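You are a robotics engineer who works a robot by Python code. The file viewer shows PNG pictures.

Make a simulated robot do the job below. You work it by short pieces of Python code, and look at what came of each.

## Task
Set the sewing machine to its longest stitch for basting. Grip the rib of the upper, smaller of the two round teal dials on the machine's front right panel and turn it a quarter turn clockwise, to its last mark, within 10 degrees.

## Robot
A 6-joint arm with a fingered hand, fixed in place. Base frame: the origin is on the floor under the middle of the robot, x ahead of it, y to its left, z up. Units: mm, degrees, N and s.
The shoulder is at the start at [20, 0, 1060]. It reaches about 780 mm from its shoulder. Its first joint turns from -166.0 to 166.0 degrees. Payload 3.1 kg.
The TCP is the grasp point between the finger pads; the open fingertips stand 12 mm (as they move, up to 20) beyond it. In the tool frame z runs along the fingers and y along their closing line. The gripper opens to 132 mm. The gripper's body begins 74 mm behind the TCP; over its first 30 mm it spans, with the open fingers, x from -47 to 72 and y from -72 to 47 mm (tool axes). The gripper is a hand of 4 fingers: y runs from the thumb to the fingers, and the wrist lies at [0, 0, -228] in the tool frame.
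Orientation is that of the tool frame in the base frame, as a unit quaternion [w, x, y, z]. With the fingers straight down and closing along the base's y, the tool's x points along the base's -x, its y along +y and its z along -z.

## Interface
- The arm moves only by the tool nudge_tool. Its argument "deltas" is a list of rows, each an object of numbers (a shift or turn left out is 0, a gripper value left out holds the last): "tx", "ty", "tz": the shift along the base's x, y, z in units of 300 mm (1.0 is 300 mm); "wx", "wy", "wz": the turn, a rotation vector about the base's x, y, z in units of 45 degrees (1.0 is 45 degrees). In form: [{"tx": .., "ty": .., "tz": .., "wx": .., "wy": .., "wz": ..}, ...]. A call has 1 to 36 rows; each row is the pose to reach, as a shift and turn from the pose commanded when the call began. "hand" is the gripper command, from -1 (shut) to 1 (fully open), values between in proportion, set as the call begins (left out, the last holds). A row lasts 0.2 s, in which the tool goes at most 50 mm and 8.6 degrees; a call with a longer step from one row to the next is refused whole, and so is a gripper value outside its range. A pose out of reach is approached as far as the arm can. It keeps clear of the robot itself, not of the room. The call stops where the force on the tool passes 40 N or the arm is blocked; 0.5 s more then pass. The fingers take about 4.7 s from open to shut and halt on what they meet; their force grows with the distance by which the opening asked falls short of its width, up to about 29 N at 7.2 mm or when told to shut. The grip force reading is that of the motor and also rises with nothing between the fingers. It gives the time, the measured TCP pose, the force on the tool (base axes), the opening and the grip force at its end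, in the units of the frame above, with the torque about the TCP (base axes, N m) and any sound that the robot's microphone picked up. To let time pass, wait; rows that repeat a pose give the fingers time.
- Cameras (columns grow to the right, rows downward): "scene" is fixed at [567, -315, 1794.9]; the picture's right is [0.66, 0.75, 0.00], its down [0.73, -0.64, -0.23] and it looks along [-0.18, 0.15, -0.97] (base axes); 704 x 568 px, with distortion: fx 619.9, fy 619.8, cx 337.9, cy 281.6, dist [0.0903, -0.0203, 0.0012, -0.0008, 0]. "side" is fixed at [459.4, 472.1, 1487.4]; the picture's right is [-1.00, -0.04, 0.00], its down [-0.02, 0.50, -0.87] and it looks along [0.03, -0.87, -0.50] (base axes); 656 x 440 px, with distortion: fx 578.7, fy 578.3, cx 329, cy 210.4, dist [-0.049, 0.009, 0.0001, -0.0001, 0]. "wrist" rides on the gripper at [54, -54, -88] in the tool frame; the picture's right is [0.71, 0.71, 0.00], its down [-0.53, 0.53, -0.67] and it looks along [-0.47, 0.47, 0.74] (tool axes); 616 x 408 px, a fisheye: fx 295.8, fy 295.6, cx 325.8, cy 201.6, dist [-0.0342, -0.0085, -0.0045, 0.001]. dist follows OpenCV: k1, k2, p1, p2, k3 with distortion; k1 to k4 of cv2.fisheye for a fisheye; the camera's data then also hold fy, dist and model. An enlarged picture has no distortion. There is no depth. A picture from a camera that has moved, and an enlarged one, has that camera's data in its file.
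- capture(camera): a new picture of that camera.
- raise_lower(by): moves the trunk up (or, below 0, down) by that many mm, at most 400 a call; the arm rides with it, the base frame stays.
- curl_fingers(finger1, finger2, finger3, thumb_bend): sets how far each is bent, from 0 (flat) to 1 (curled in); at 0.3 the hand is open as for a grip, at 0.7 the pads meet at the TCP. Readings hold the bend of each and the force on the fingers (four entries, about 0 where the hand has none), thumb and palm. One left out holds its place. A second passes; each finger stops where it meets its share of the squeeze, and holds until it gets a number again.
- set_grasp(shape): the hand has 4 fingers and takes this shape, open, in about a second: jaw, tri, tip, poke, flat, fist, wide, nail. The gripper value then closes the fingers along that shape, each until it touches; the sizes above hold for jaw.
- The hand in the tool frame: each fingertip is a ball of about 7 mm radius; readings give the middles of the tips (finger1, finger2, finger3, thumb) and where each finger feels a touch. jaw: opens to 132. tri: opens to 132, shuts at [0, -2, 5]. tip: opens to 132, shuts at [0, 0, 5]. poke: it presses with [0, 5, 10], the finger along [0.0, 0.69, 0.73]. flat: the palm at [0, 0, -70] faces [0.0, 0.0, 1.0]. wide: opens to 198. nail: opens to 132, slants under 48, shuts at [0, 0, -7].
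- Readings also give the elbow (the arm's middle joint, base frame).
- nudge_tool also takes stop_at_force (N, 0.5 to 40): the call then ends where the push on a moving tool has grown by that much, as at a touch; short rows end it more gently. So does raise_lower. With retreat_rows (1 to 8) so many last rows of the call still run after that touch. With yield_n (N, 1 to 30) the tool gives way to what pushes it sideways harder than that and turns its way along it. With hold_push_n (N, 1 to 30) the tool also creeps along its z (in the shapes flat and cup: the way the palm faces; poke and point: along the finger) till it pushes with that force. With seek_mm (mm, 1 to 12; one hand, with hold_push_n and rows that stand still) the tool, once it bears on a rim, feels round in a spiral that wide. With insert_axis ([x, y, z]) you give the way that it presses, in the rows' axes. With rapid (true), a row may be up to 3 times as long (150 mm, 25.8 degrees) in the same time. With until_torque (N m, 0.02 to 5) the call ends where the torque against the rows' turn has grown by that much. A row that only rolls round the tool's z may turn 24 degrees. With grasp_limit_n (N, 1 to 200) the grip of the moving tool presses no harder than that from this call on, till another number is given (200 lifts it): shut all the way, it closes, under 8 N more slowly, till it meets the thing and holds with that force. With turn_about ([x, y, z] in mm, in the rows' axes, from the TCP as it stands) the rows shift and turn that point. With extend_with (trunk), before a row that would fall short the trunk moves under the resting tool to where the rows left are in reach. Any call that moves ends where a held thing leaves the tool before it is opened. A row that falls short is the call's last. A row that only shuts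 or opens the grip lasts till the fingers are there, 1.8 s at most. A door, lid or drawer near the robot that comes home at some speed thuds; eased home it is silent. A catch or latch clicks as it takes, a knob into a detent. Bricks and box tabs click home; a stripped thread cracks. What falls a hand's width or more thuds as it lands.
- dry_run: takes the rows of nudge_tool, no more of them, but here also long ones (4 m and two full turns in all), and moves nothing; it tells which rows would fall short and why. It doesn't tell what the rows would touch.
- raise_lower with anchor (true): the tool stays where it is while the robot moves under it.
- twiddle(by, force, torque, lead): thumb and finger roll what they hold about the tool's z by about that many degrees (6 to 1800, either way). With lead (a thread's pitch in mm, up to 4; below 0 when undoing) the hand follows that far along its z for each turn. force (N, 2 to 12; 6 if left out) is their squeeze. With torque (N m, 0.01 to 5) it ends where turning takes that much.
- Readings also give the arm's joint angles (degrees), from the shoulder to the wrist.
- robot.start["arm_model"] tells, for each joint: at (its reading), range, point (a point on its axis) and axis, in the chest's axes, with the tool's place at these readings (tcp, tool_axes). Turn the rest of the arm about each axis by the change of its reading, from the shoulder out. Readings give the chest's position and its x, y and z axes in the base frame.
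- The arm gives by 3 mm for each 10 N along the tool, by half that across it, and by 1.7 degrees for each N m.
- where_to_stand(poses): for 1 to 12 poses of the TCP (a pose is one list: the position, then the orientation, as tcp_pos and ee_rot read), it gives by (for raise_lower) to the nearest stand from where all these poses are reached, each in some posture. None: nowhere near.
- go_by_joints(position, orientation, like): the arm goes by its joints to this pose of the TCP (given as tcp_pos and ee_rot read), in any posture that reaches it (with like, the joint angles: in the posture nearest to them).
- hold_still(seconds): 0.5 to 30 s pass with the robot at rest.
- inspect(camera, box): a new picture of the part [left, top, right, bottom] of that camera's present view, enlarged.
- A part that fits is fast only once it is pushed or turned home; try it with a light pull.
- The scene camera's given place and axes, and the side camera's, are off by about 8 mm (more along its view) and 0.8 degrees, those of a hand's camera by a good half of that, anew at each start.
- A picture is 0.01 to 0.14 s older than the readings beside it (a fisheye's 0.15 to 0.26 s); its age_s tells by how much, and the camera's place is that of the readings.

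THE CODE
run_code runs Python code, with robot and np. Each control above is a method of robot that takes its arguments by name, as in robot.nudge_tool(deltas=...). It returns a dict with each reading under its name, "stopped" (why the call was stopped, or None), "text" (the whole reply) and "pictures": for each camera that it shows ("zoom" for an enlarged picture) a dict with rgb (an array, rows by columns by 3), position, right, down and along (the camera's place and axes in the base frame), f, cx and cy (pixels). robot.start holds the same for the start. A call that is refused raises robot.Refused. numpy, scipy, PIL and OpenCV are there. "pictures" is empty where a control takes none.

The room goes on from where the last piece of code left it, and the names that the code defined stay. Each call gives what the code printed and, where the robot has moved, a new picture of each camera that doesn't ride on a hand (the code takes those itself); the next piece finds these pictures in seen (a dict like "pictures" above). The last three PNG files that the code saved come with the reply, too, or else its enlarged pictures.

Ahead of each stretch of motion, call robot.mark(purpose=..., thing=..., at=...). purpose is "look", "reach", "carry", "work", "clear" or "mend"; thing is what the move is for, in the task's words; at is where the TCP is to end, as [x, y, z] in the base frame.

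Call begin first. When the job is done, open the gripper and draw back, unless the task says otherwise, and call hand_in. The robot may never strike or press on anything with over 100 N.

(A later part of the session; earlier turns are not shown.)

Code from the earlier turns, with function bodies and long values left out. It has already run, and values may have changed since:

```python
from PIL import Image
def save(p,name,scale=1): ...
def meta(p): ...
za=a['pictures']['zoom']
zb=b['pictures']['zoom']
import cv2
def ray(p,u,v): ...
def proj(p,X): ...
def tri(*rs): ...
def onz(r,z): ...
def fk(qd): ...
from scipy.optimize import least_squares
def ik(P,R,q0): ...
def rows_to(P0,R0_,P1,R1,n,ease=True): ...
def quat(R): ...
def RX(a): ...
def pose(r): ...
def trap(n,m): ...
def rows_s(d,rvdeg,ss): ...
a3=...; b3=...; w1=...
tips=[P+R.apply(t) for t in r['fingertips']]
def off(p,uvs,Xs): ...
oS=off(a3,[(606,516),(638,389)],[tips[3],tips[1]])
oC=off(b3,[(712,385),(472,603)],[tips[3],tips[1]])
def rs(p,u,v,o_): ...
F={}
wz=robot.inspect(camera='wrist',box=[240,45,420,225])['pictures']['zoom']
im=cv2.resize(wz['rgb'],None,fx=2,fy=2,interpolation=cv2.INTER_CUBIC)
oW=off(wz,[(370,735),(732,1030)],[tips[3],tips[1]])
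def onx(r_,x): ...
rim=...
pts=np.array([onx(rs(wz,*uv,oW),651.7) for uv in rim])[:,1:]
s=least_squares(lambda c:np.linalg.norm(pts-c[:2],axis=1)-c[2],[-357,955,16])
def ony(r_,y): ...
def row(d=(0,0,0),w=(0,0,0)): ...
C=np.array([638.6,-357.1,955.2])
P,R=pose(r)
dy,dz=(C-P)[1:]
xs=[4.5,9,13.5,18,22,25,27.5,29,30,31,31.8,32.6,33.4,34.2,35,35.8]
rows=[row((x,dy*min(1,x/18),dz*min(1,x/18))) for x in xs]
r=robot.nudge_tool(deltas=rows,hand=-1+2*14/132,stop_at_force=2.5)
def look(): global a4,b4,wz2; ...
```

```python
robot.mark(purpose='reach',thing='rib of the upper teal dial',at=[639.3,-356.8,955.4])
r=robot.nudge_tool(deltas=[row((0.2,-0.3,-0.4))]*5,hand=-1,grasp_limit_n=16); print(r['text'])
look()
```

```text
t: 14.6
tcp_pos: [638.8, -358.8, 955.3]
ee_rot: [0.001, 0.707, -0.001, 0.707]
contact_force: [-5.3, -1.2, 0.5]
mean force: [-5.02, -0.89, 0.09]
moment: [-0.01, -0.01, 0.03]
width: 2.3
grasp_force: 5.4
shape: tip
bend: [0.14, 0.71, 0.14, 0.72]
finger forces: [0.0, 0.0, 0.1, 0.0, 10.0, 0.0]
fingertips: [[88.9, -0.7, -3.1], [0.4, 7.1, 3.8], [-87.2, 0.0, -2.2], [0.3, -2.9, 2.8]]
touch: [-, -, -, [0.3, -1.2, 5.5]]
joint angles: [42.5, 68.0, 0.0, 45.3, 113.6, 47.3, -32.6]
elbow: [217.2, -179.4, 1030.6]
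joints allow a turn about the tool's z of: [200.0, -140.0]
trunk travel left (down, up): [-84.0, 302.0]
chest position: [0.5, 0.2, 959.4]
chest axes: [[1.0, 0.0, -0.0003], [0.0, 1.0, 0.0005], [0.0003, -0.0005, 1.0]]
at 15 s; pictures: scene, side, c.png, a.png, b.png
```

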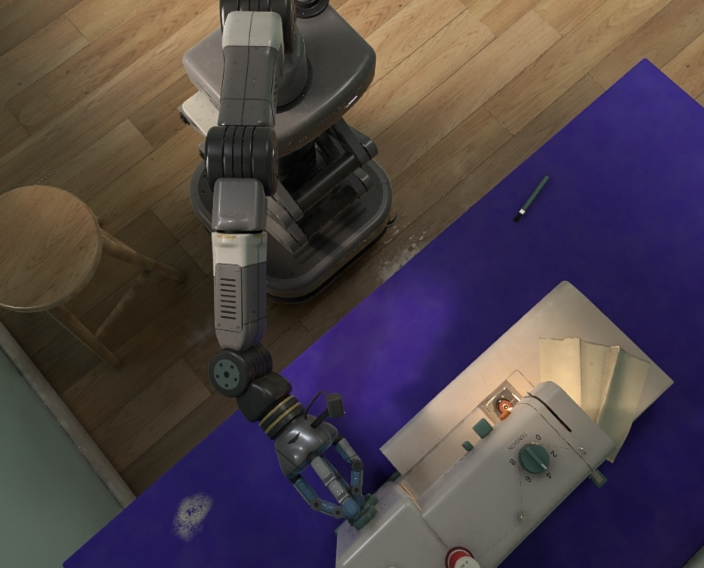

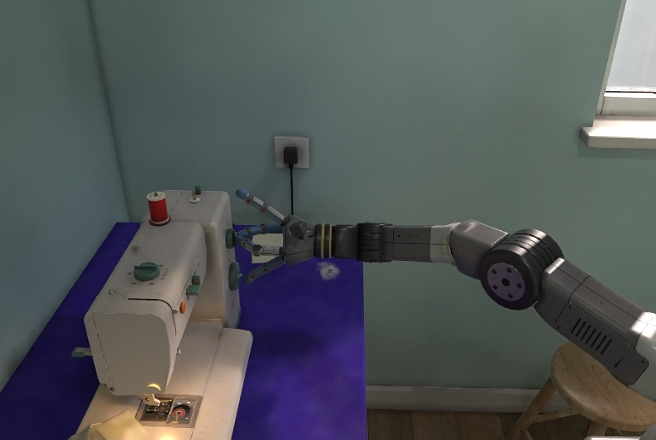

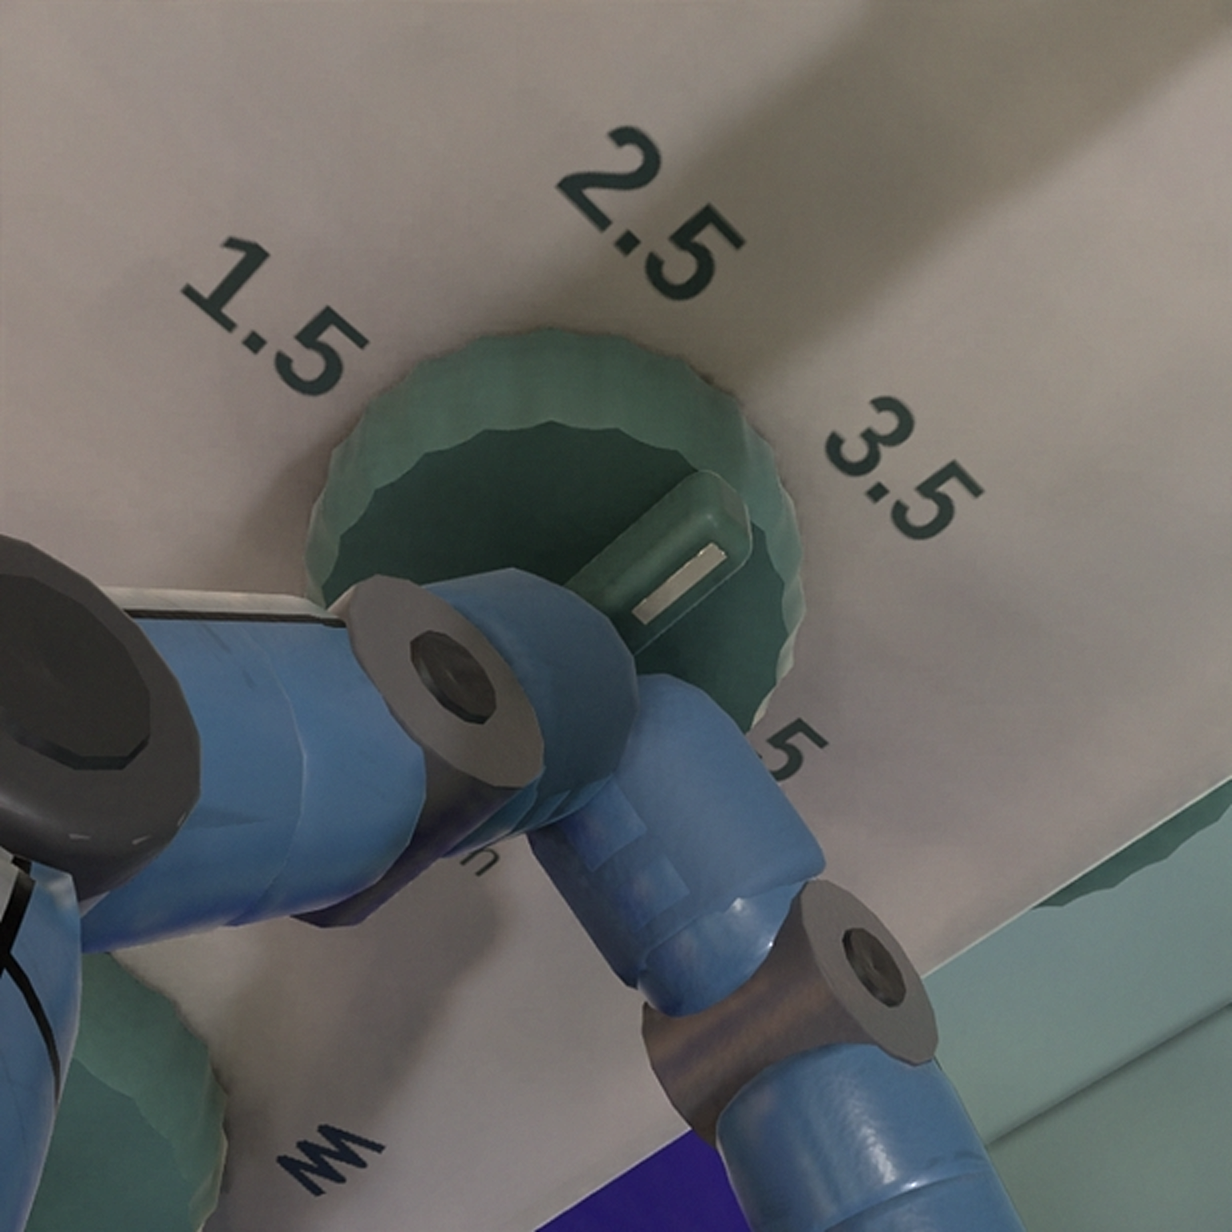

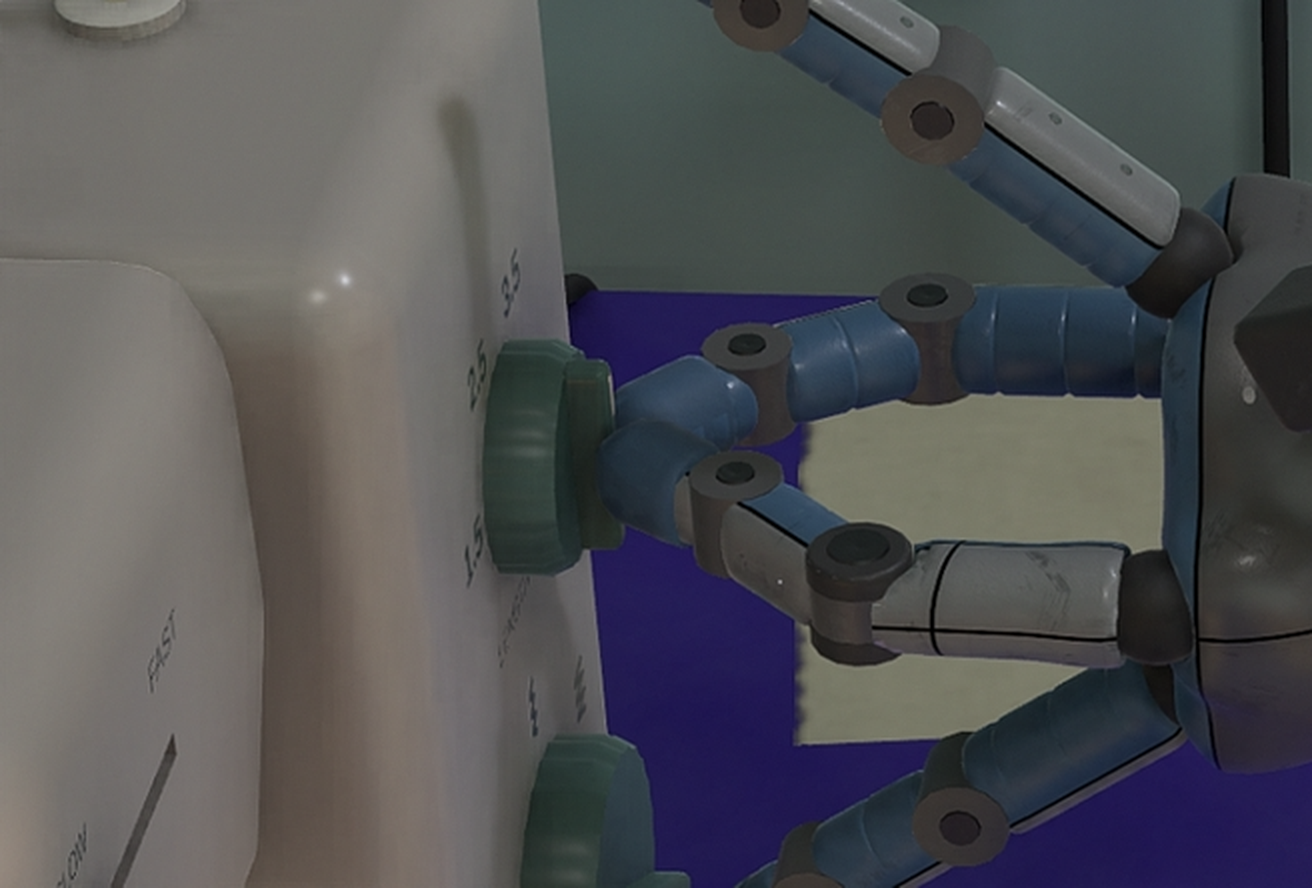

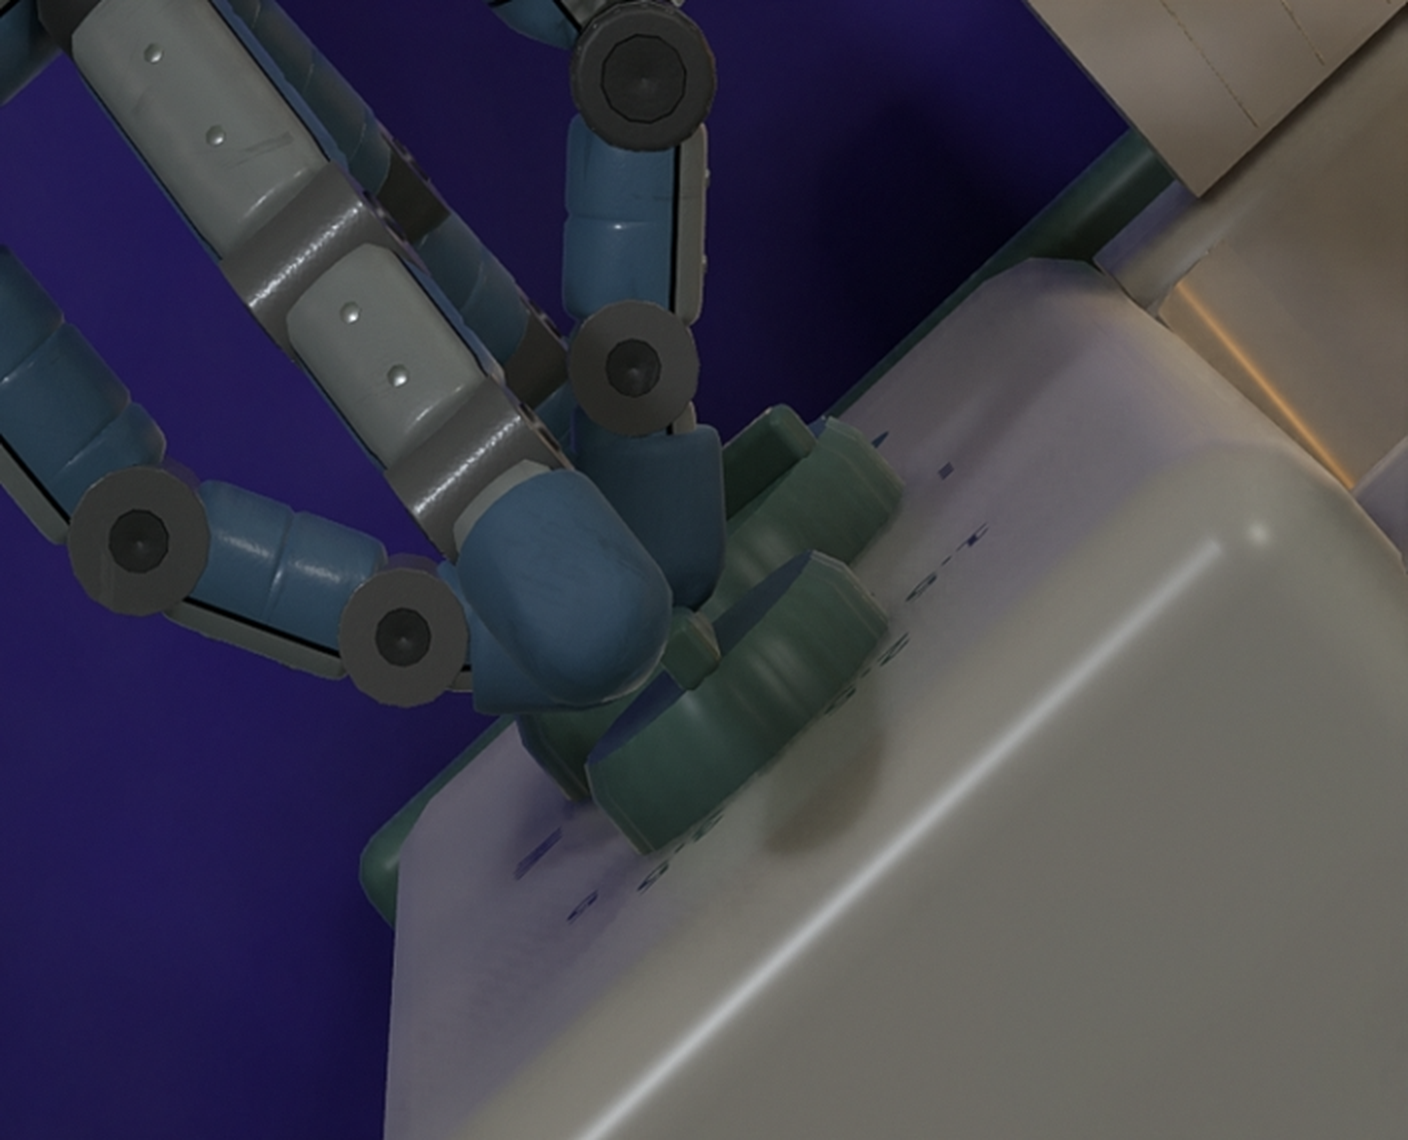

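```python
a5=robot.inspect(camera='side',box=[195,235,305,310])['pictures']['zoom']; save(a5,'a.png',2)
w5=robot.capture(camera='wrist')['pictures']['wrist']; save(w5,'c.png',2)
```

```text
at 15 s; pictures: a.png, c.png
```

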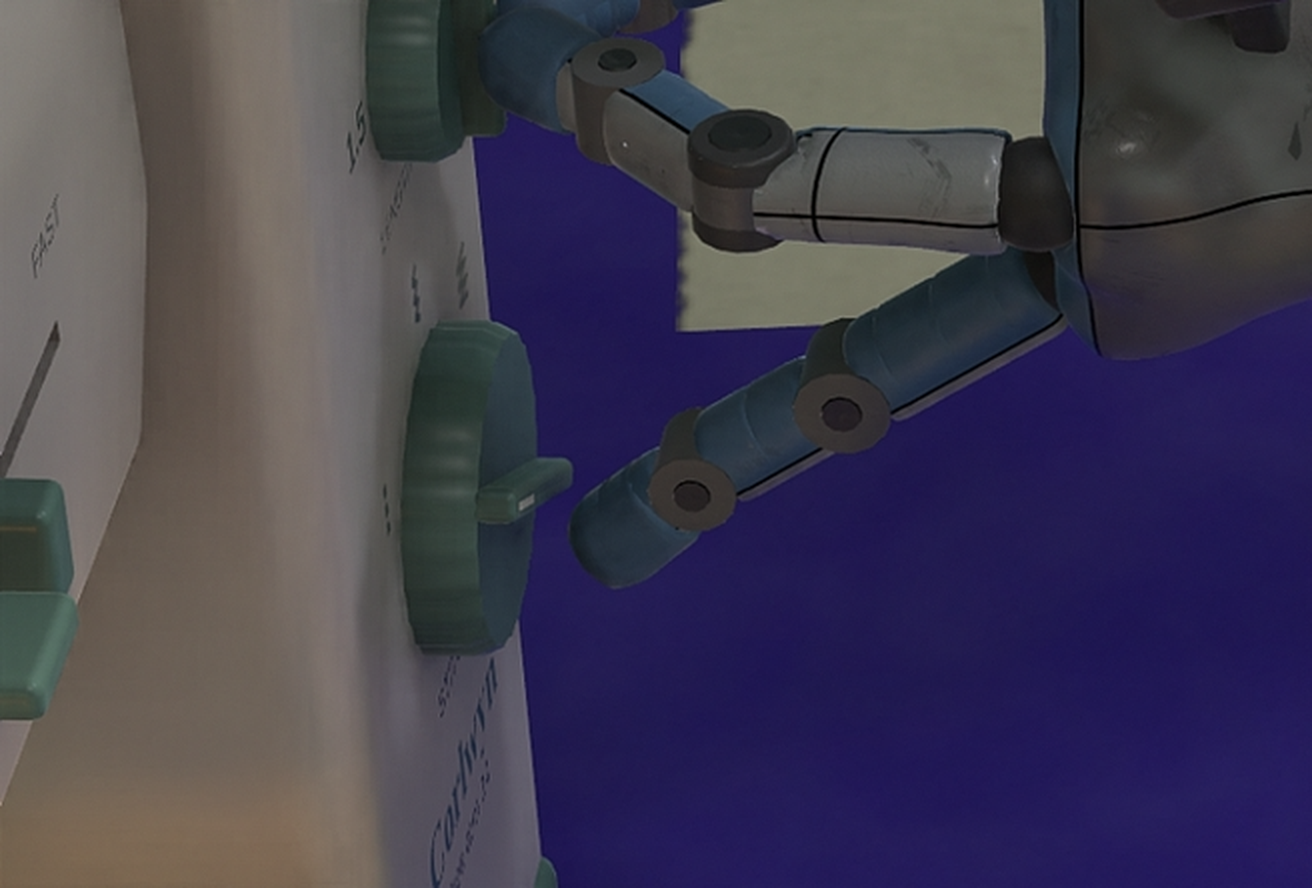

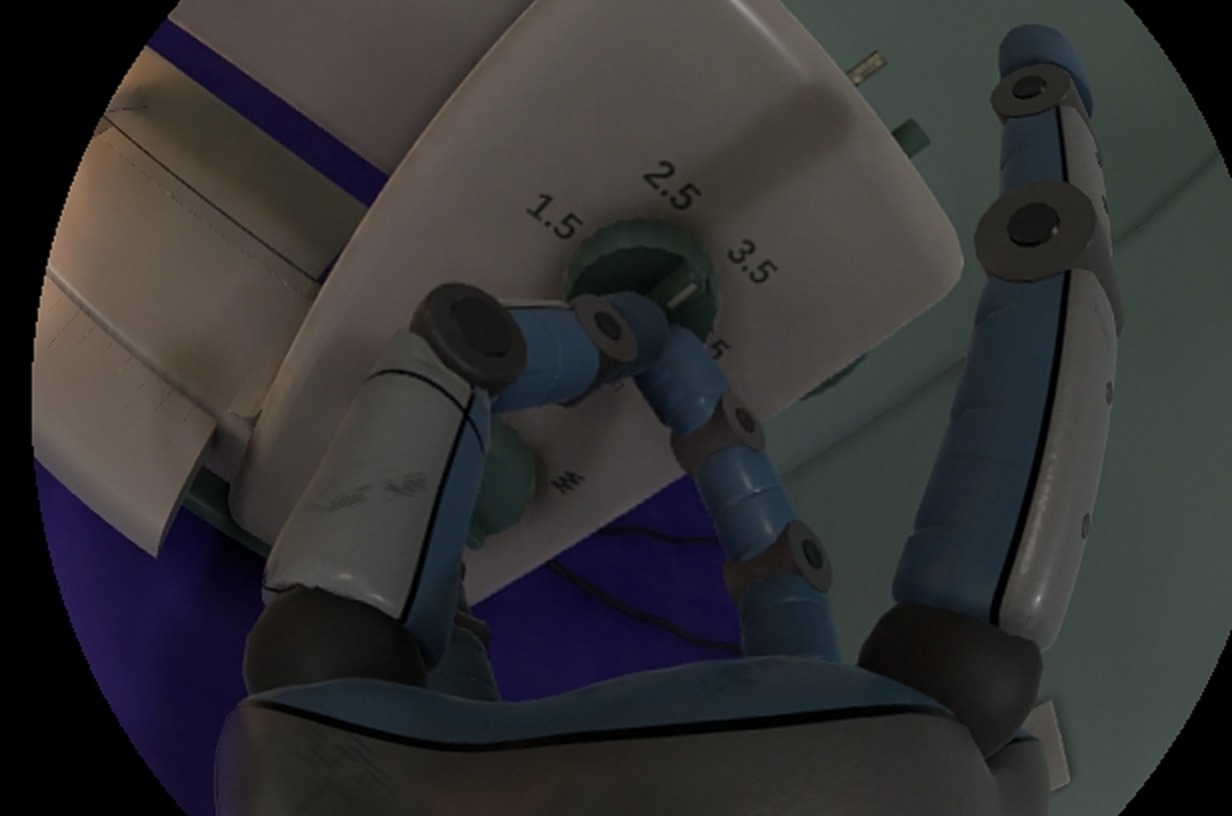

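```python
robot.mark(purpose='mend',thing='rib of the upper teal dial',at=[640,-357,955.3])
r=robot.curl_fingers(finger1=0,finger2=0.68,finger3=0,thumb_bend=0.68); print(r['text'])
look()
```

```text
t: 15.8
tcp_pos: [639.2, -357.2, 954.6]
ee_rot: [0.001, 0.707, -0.002, 0.708]
contact_force: [-3.9, -0.2, -0.8]
mean force: [-3.55, -0.06, -0.05]
moment: [0.0, 0.02, -0.04]
width: 82.1
grasp_force: 1.5
shape: fingers
bend: [0.06, 0.68, 0.05, 0.68]
finger forces: [0.1, 3.2, 0.0, 0.0, 0.0, 0.0]
fingertips: [[96.4, -0.3, -10.1], [0.0, 10.2, 4.5], [-94.6, 0.2, -8.5], [-0.3, -7.6, 4.1]]
touch: [-, [-0.4, 8.3, 12.0], -, -]
joint angles: [42.3, 68.0, 0.0, 45.2, 113.6, 47.2, -32.6]
elbow: [220.0, -182.4, 1029.9]
trunk travel left (down, up): [-84.0, 302.0]
chest position: [1.0, 0.5, 959.4]
chest axes: [[1.0, 0.0, -0.0008], [0.0, 1.0, 0.0002], [0.0008, -0.0002, 1.0]]
at 16 s; pictures: scene, side, c.png, a.png, b.png
```

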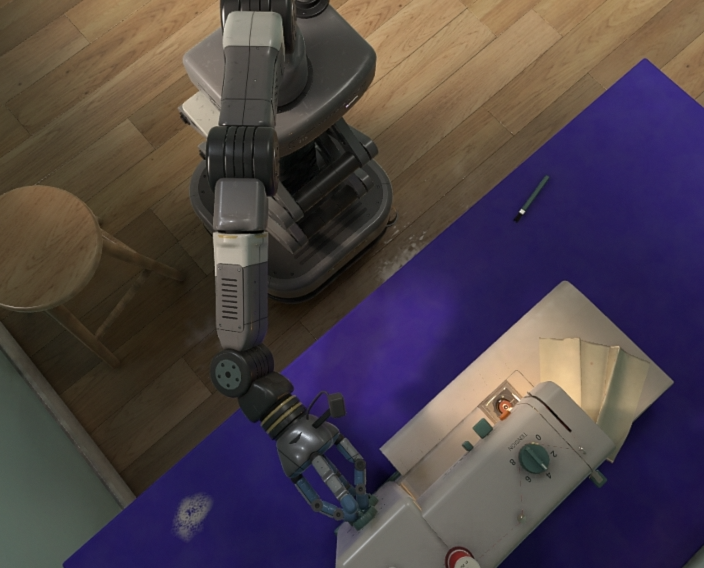

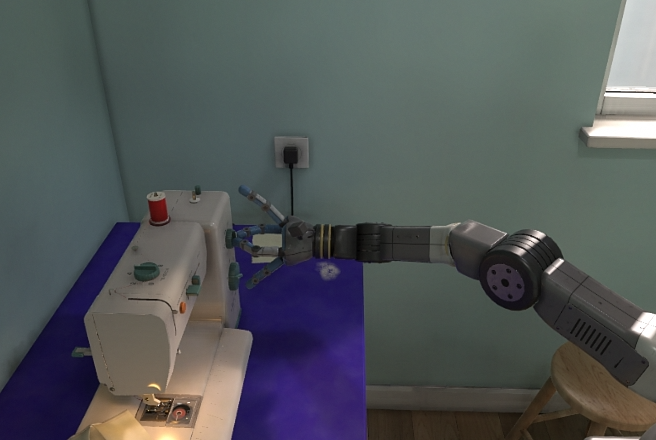

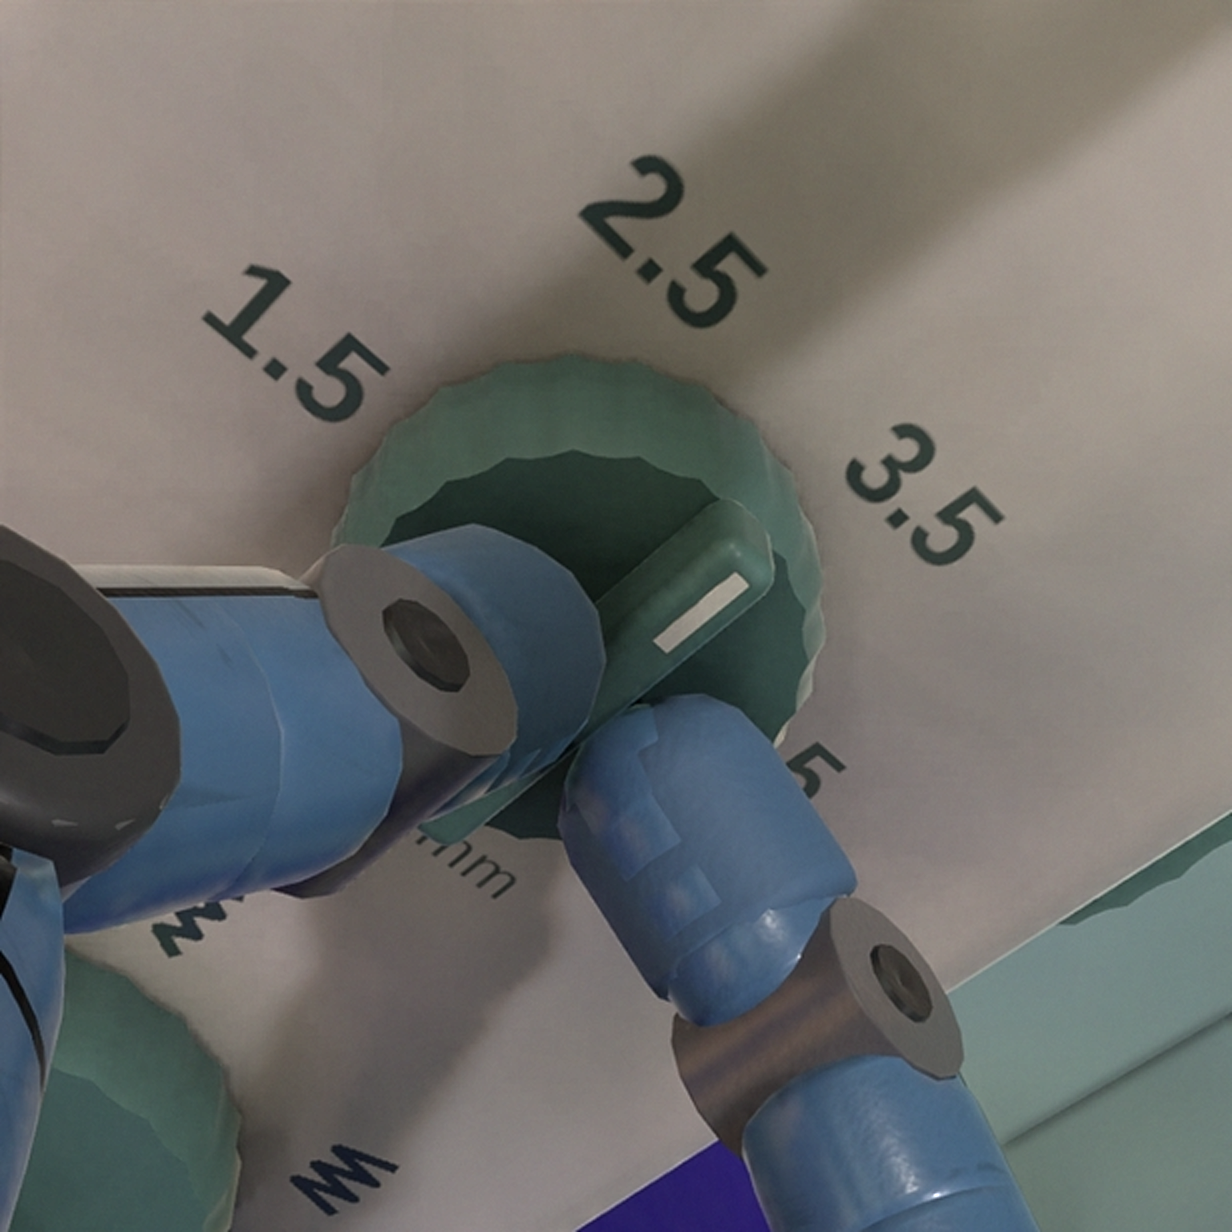

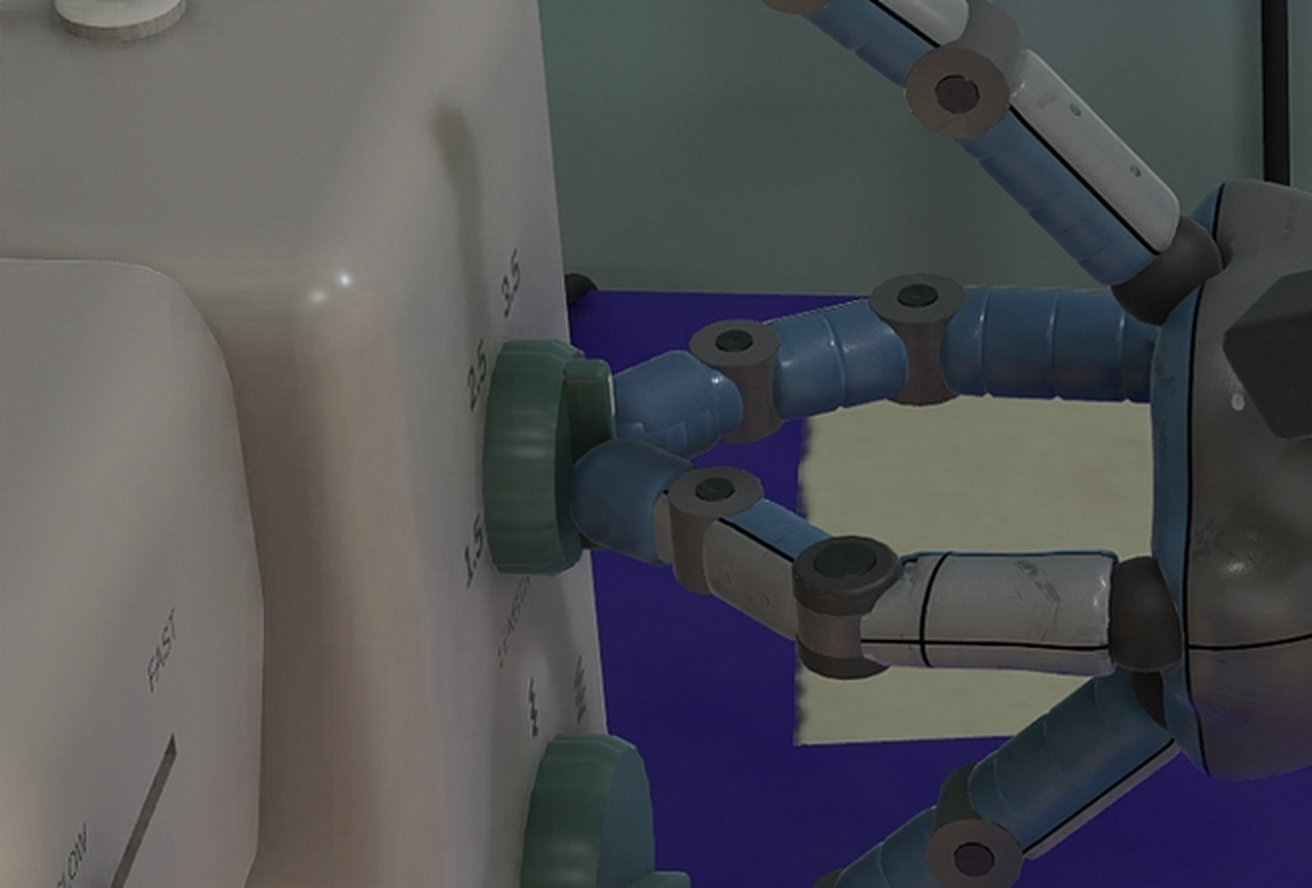

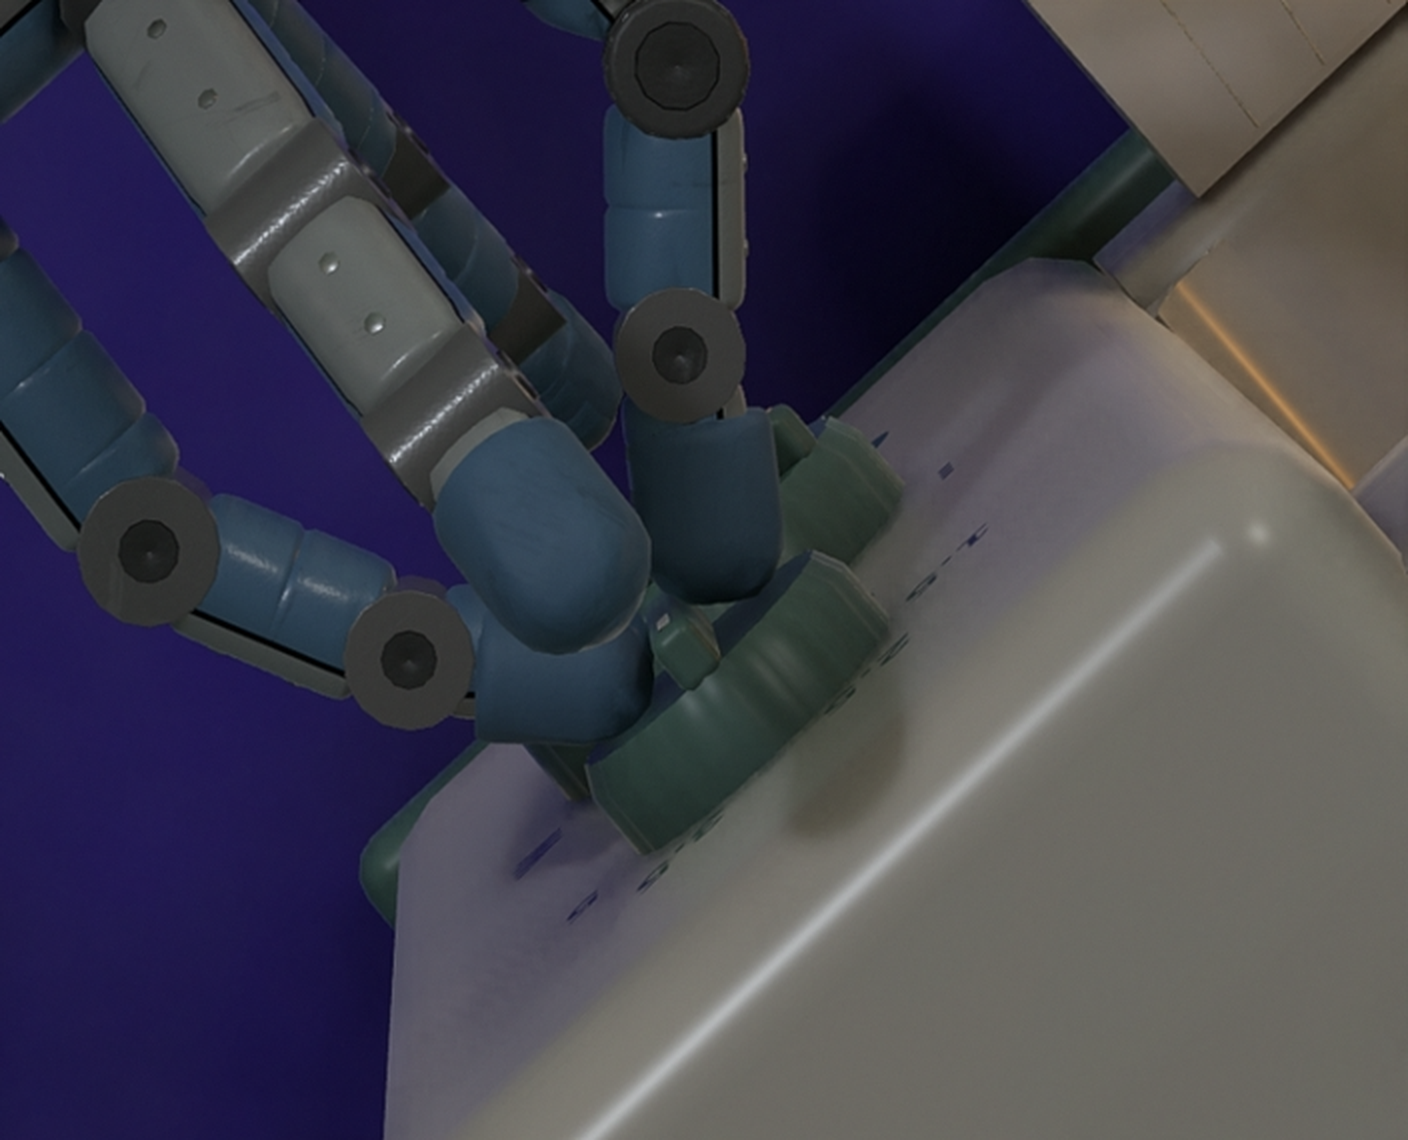

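```python
robot.mark(purpose='mend',thing='rib of the upper teal dial',at=[641,-356.8,955.2])
r=robot.nudge_tool(deltas=[row((1,0.2,0.3)),row((2,0.4,0.6))],grasp_limit_n=8); print(r['text'])
r=robot.curl_fingers(finger2=0.695,thumb_bend=0.69); print(r['text'])
look()
```

```text
t: 16.9
tcp_pos: [640.6, -359.3, 956.5]
ee_rot: [0.001, 0.707, -0.002, 0.707]
contact_force: [-4.1, 1.2, -0.2]
moment: [-0.04, 0.02, 0.0]
width: 82.9
grasp_force: 3.2
shape: fingers
bend: [0.05, 0.7, 0.05, 0.69]
finger forces: [0.0, 2.2, 0.0, 0.0, 3.9, 0.1]
fingertips: [[96.4, -0.3, -10.1], [0.3, 7.8, 4.6], [-96.4, -0.4, -9.0], [-0.1, -8.2, 5.0]]
touch: [-, [0.0, 5.5, 10.9], -, [0.5, -6.7, 10.1]]
joint angles: [42.3, 68.4, 0.0, 44.2, 113.1, 46.8, -31.7]
elbow: [218.0, -179.8, 1027.8]
joints allow a turn about the tool's z of: [200.0, -140.0]
trunk travel left (down, up): [-84.0, 302.0]
chest position: [0.6, 0.4, 959.4]
chest axes: [[1.0, -0.0001, -0.0004], [0.0001, 1.0, 0.0003], [0.0004, -0.0003, 1.0]]
t: 18.1
tcp_pos: [640.8, -359.7, 956.6]
ee_rot: [0.001, 0.707, -0.002, 0.707]
contact_force: [-4.5, -1.3, -0.1]
mean force: [-6.06, 0.01, -0.06]
moment: [0.01, 0.01, -0.02]
width: 83.9
grasp_force: 1.6
shape: fingers
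bend: [0.05, 0.7, 0.04, 0.67]
finger forces: [0.1, 3.3, 0.0, 0.1, 0.9, 0.0]
fingertips: [[97.2, 0.6, -10.7], [0.3, 7.8, 4.6], [-96.4, -0.4, -9.0], [0.0, -9.1, 4.4]]
touch: [-, [1.2, 5.4, 10.7], -, [-0.9, -8.7, 12.5]]
joint angles: [42.3, 68.4, 0.0, 44.1, 113.0, 46.8, -31.7]
elbow: [218.0, -179.8, 1027.8]
trunk travel left (down, up): [-84.0, 302.0]
chest position: [1.0, 0.2, 959.4]
chest axes: [[1.0, -0.0001, -0.0008], [0.0001, 1.0, 0.0005], [0.0008, -0.0005, 1.0]]
at 18 s; pictures: scene, side, c.png, a.png, b.png
```

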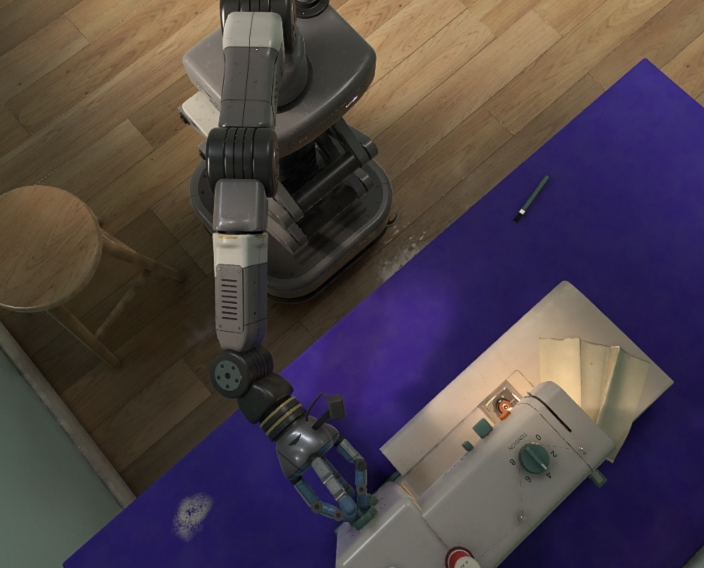

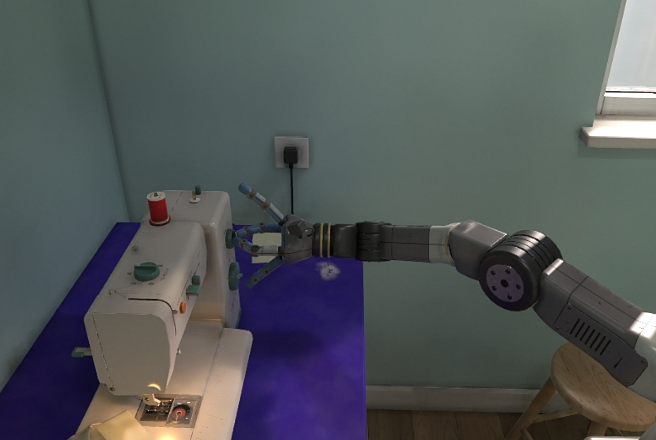

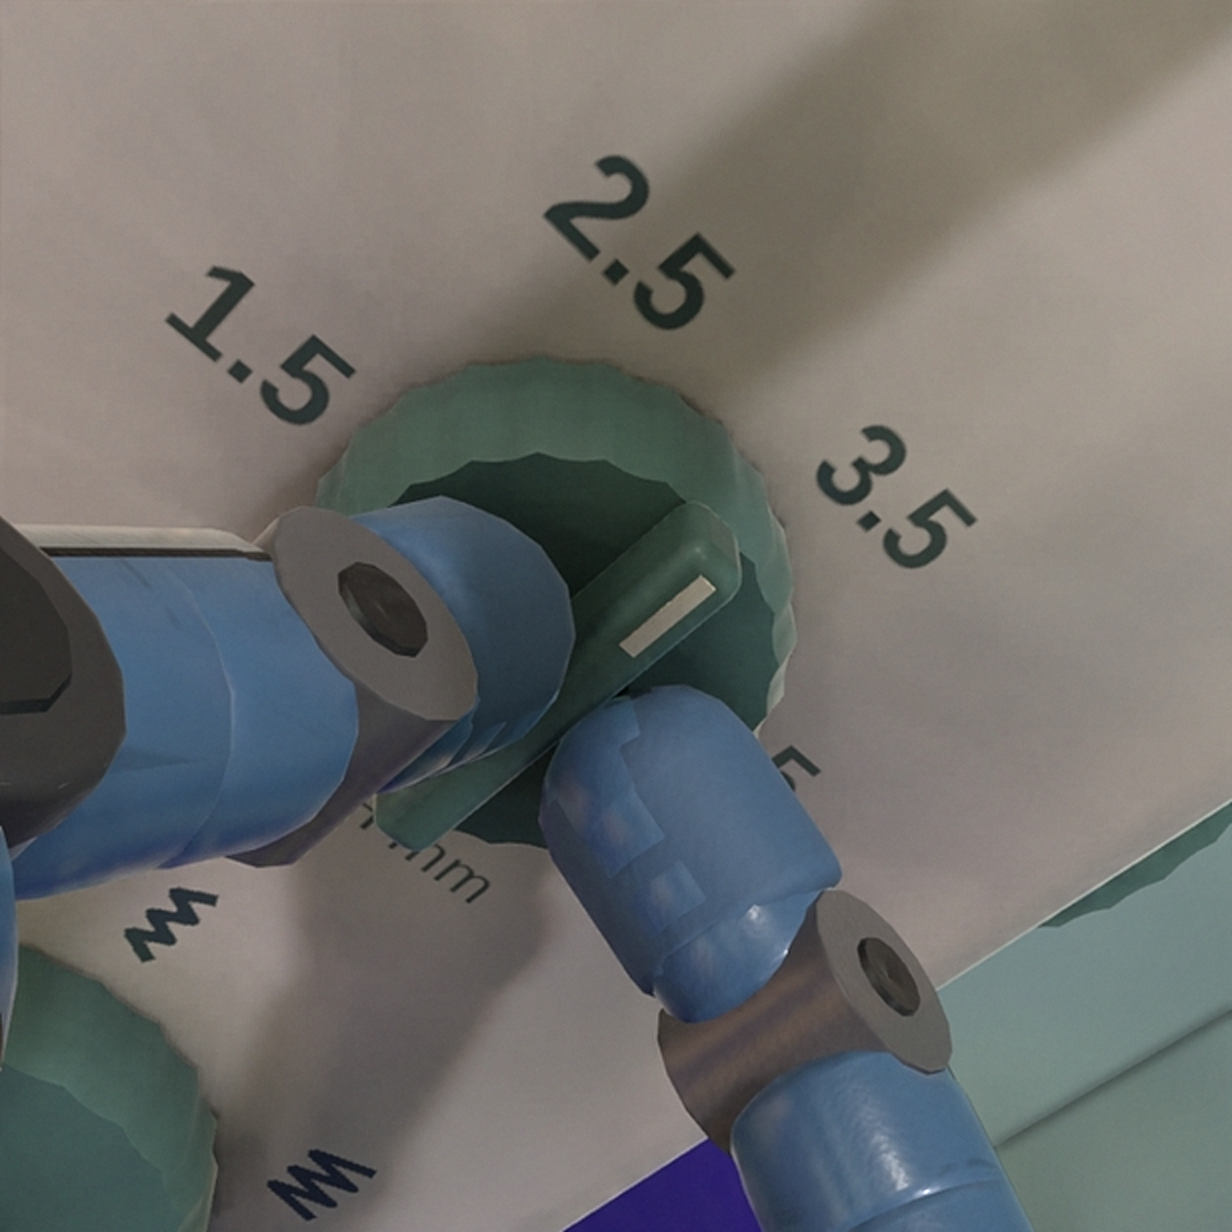

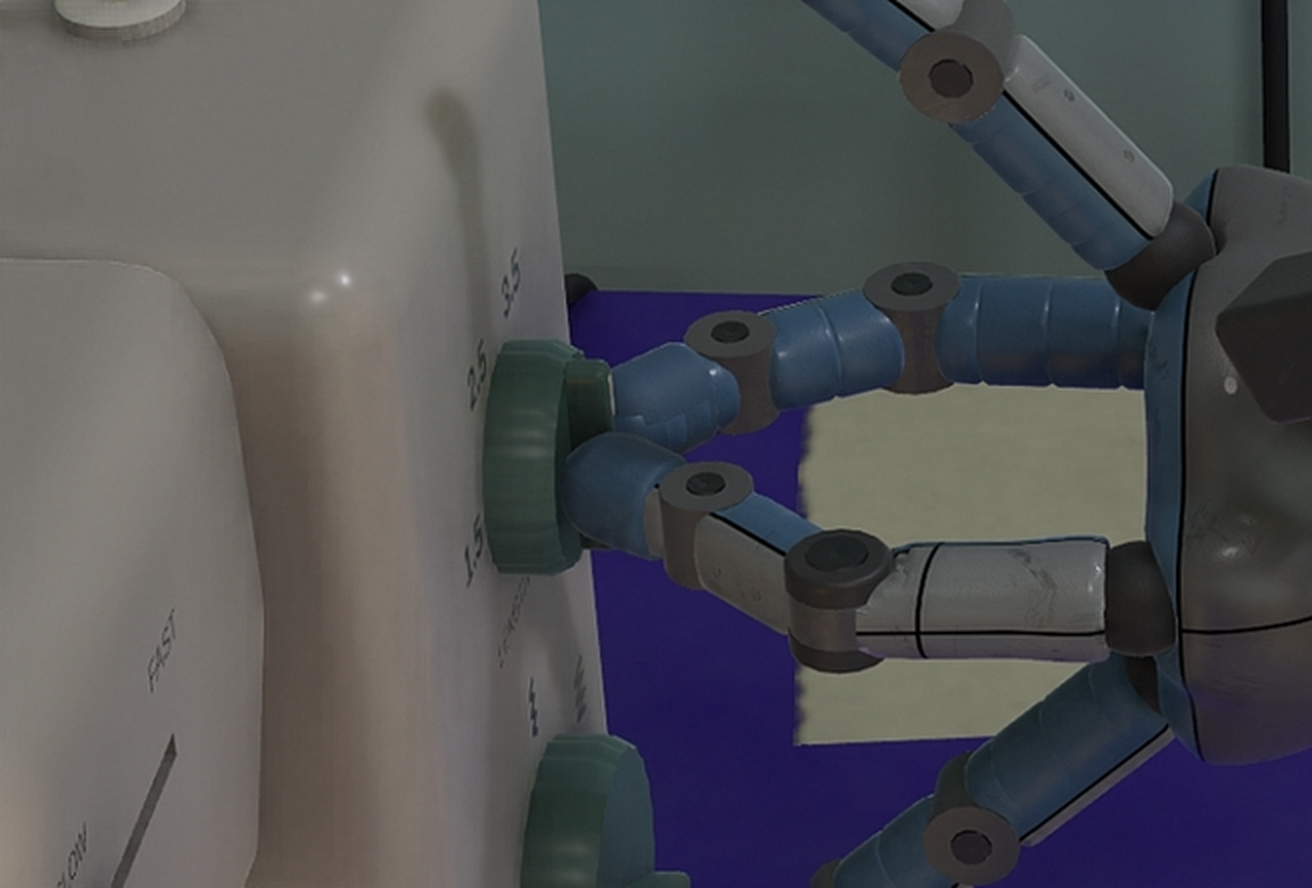

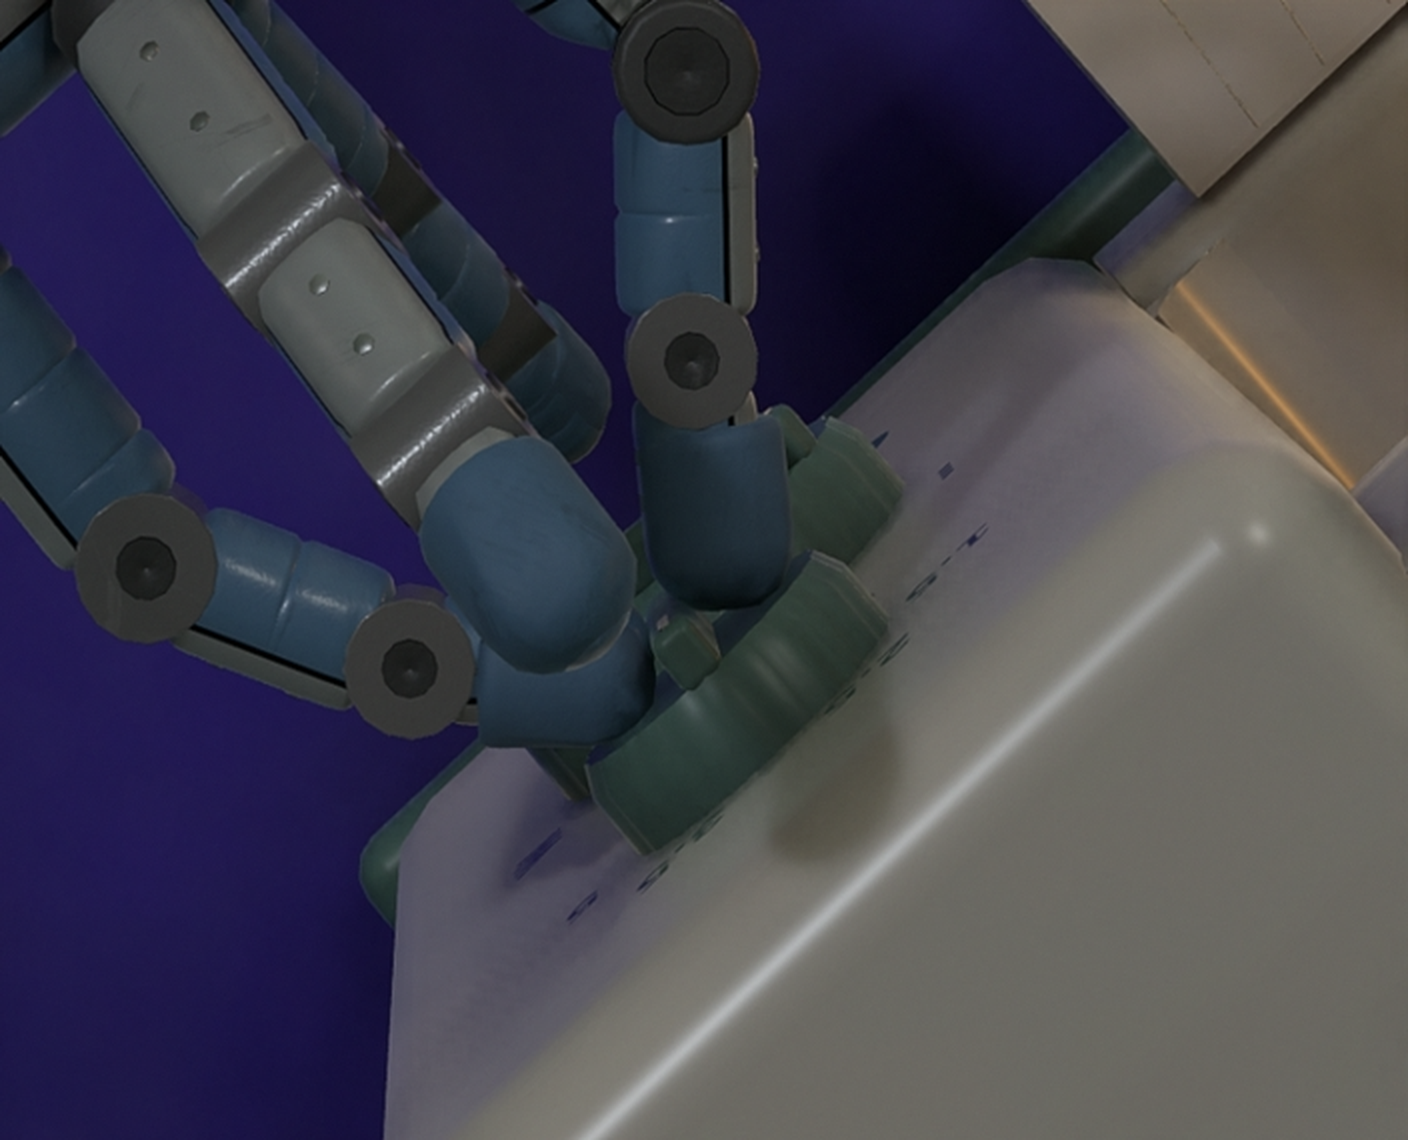

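```python
robot.mark(purpose='work',thing='upper teal dial',at=[641.5,-357.5,955.5])
angs=[3,8,14,20,26,32,38,43,45]
rows=[row(np.array([1.5,1.5,-0.8])*min(1,(k+1)/2),(a,0,0)) for k,a in enumerate(angs)]
r=robot.nudge_tool(deltas=rows,until_torque=0.4); print(r['text'])
look()
```

```text
t: 20.4
tcp_pos: [640.1, -359.7, 956.1]
ee_rot: [-0.269, 0.654, -0.271, 0.653]
contact_force: [-10.4, -1.1, 0.2]
moment: [0.0, -0.02, 0.05]
width: 83.9
grasp_force: 6.6
shape: fingers
bend: [0.05, 0.7, 0.04, 0.69]
finger forces: [0.1, 5.4, 0.0, 0.0, 7.3, 0.0]
fingertips: [[97.2, 0.6, -10.7], [0.1, 6.7, 5.4], [-95.7, 0.0, -9.9], [0.4, -7.2, 4.7]]
touch: [-, [0.5, 4.6, 9.3], -, [0.4, -8.1, 11.9]]
joint angles: [42.4, 68.8, 0.0, 43.3, 112.2, 46.8, 14.1]
elbow: [217.7, -182.2, 1026.1]
joints allow a turn about the tool's z of: [160.0, -180.0]
trunk travel left (down, up): [-84.0, 302.0]
chest position: [-0.7, 0.1, 956.9]
chest axes: [[1.0, 0.0, 0.0005], [0.0, 1.0, 0.0006], [-0.0005, -0.0006, 1.0]]
heard: click
at 20 s; pictures: scene, side, c.png, a.png, b.png
```

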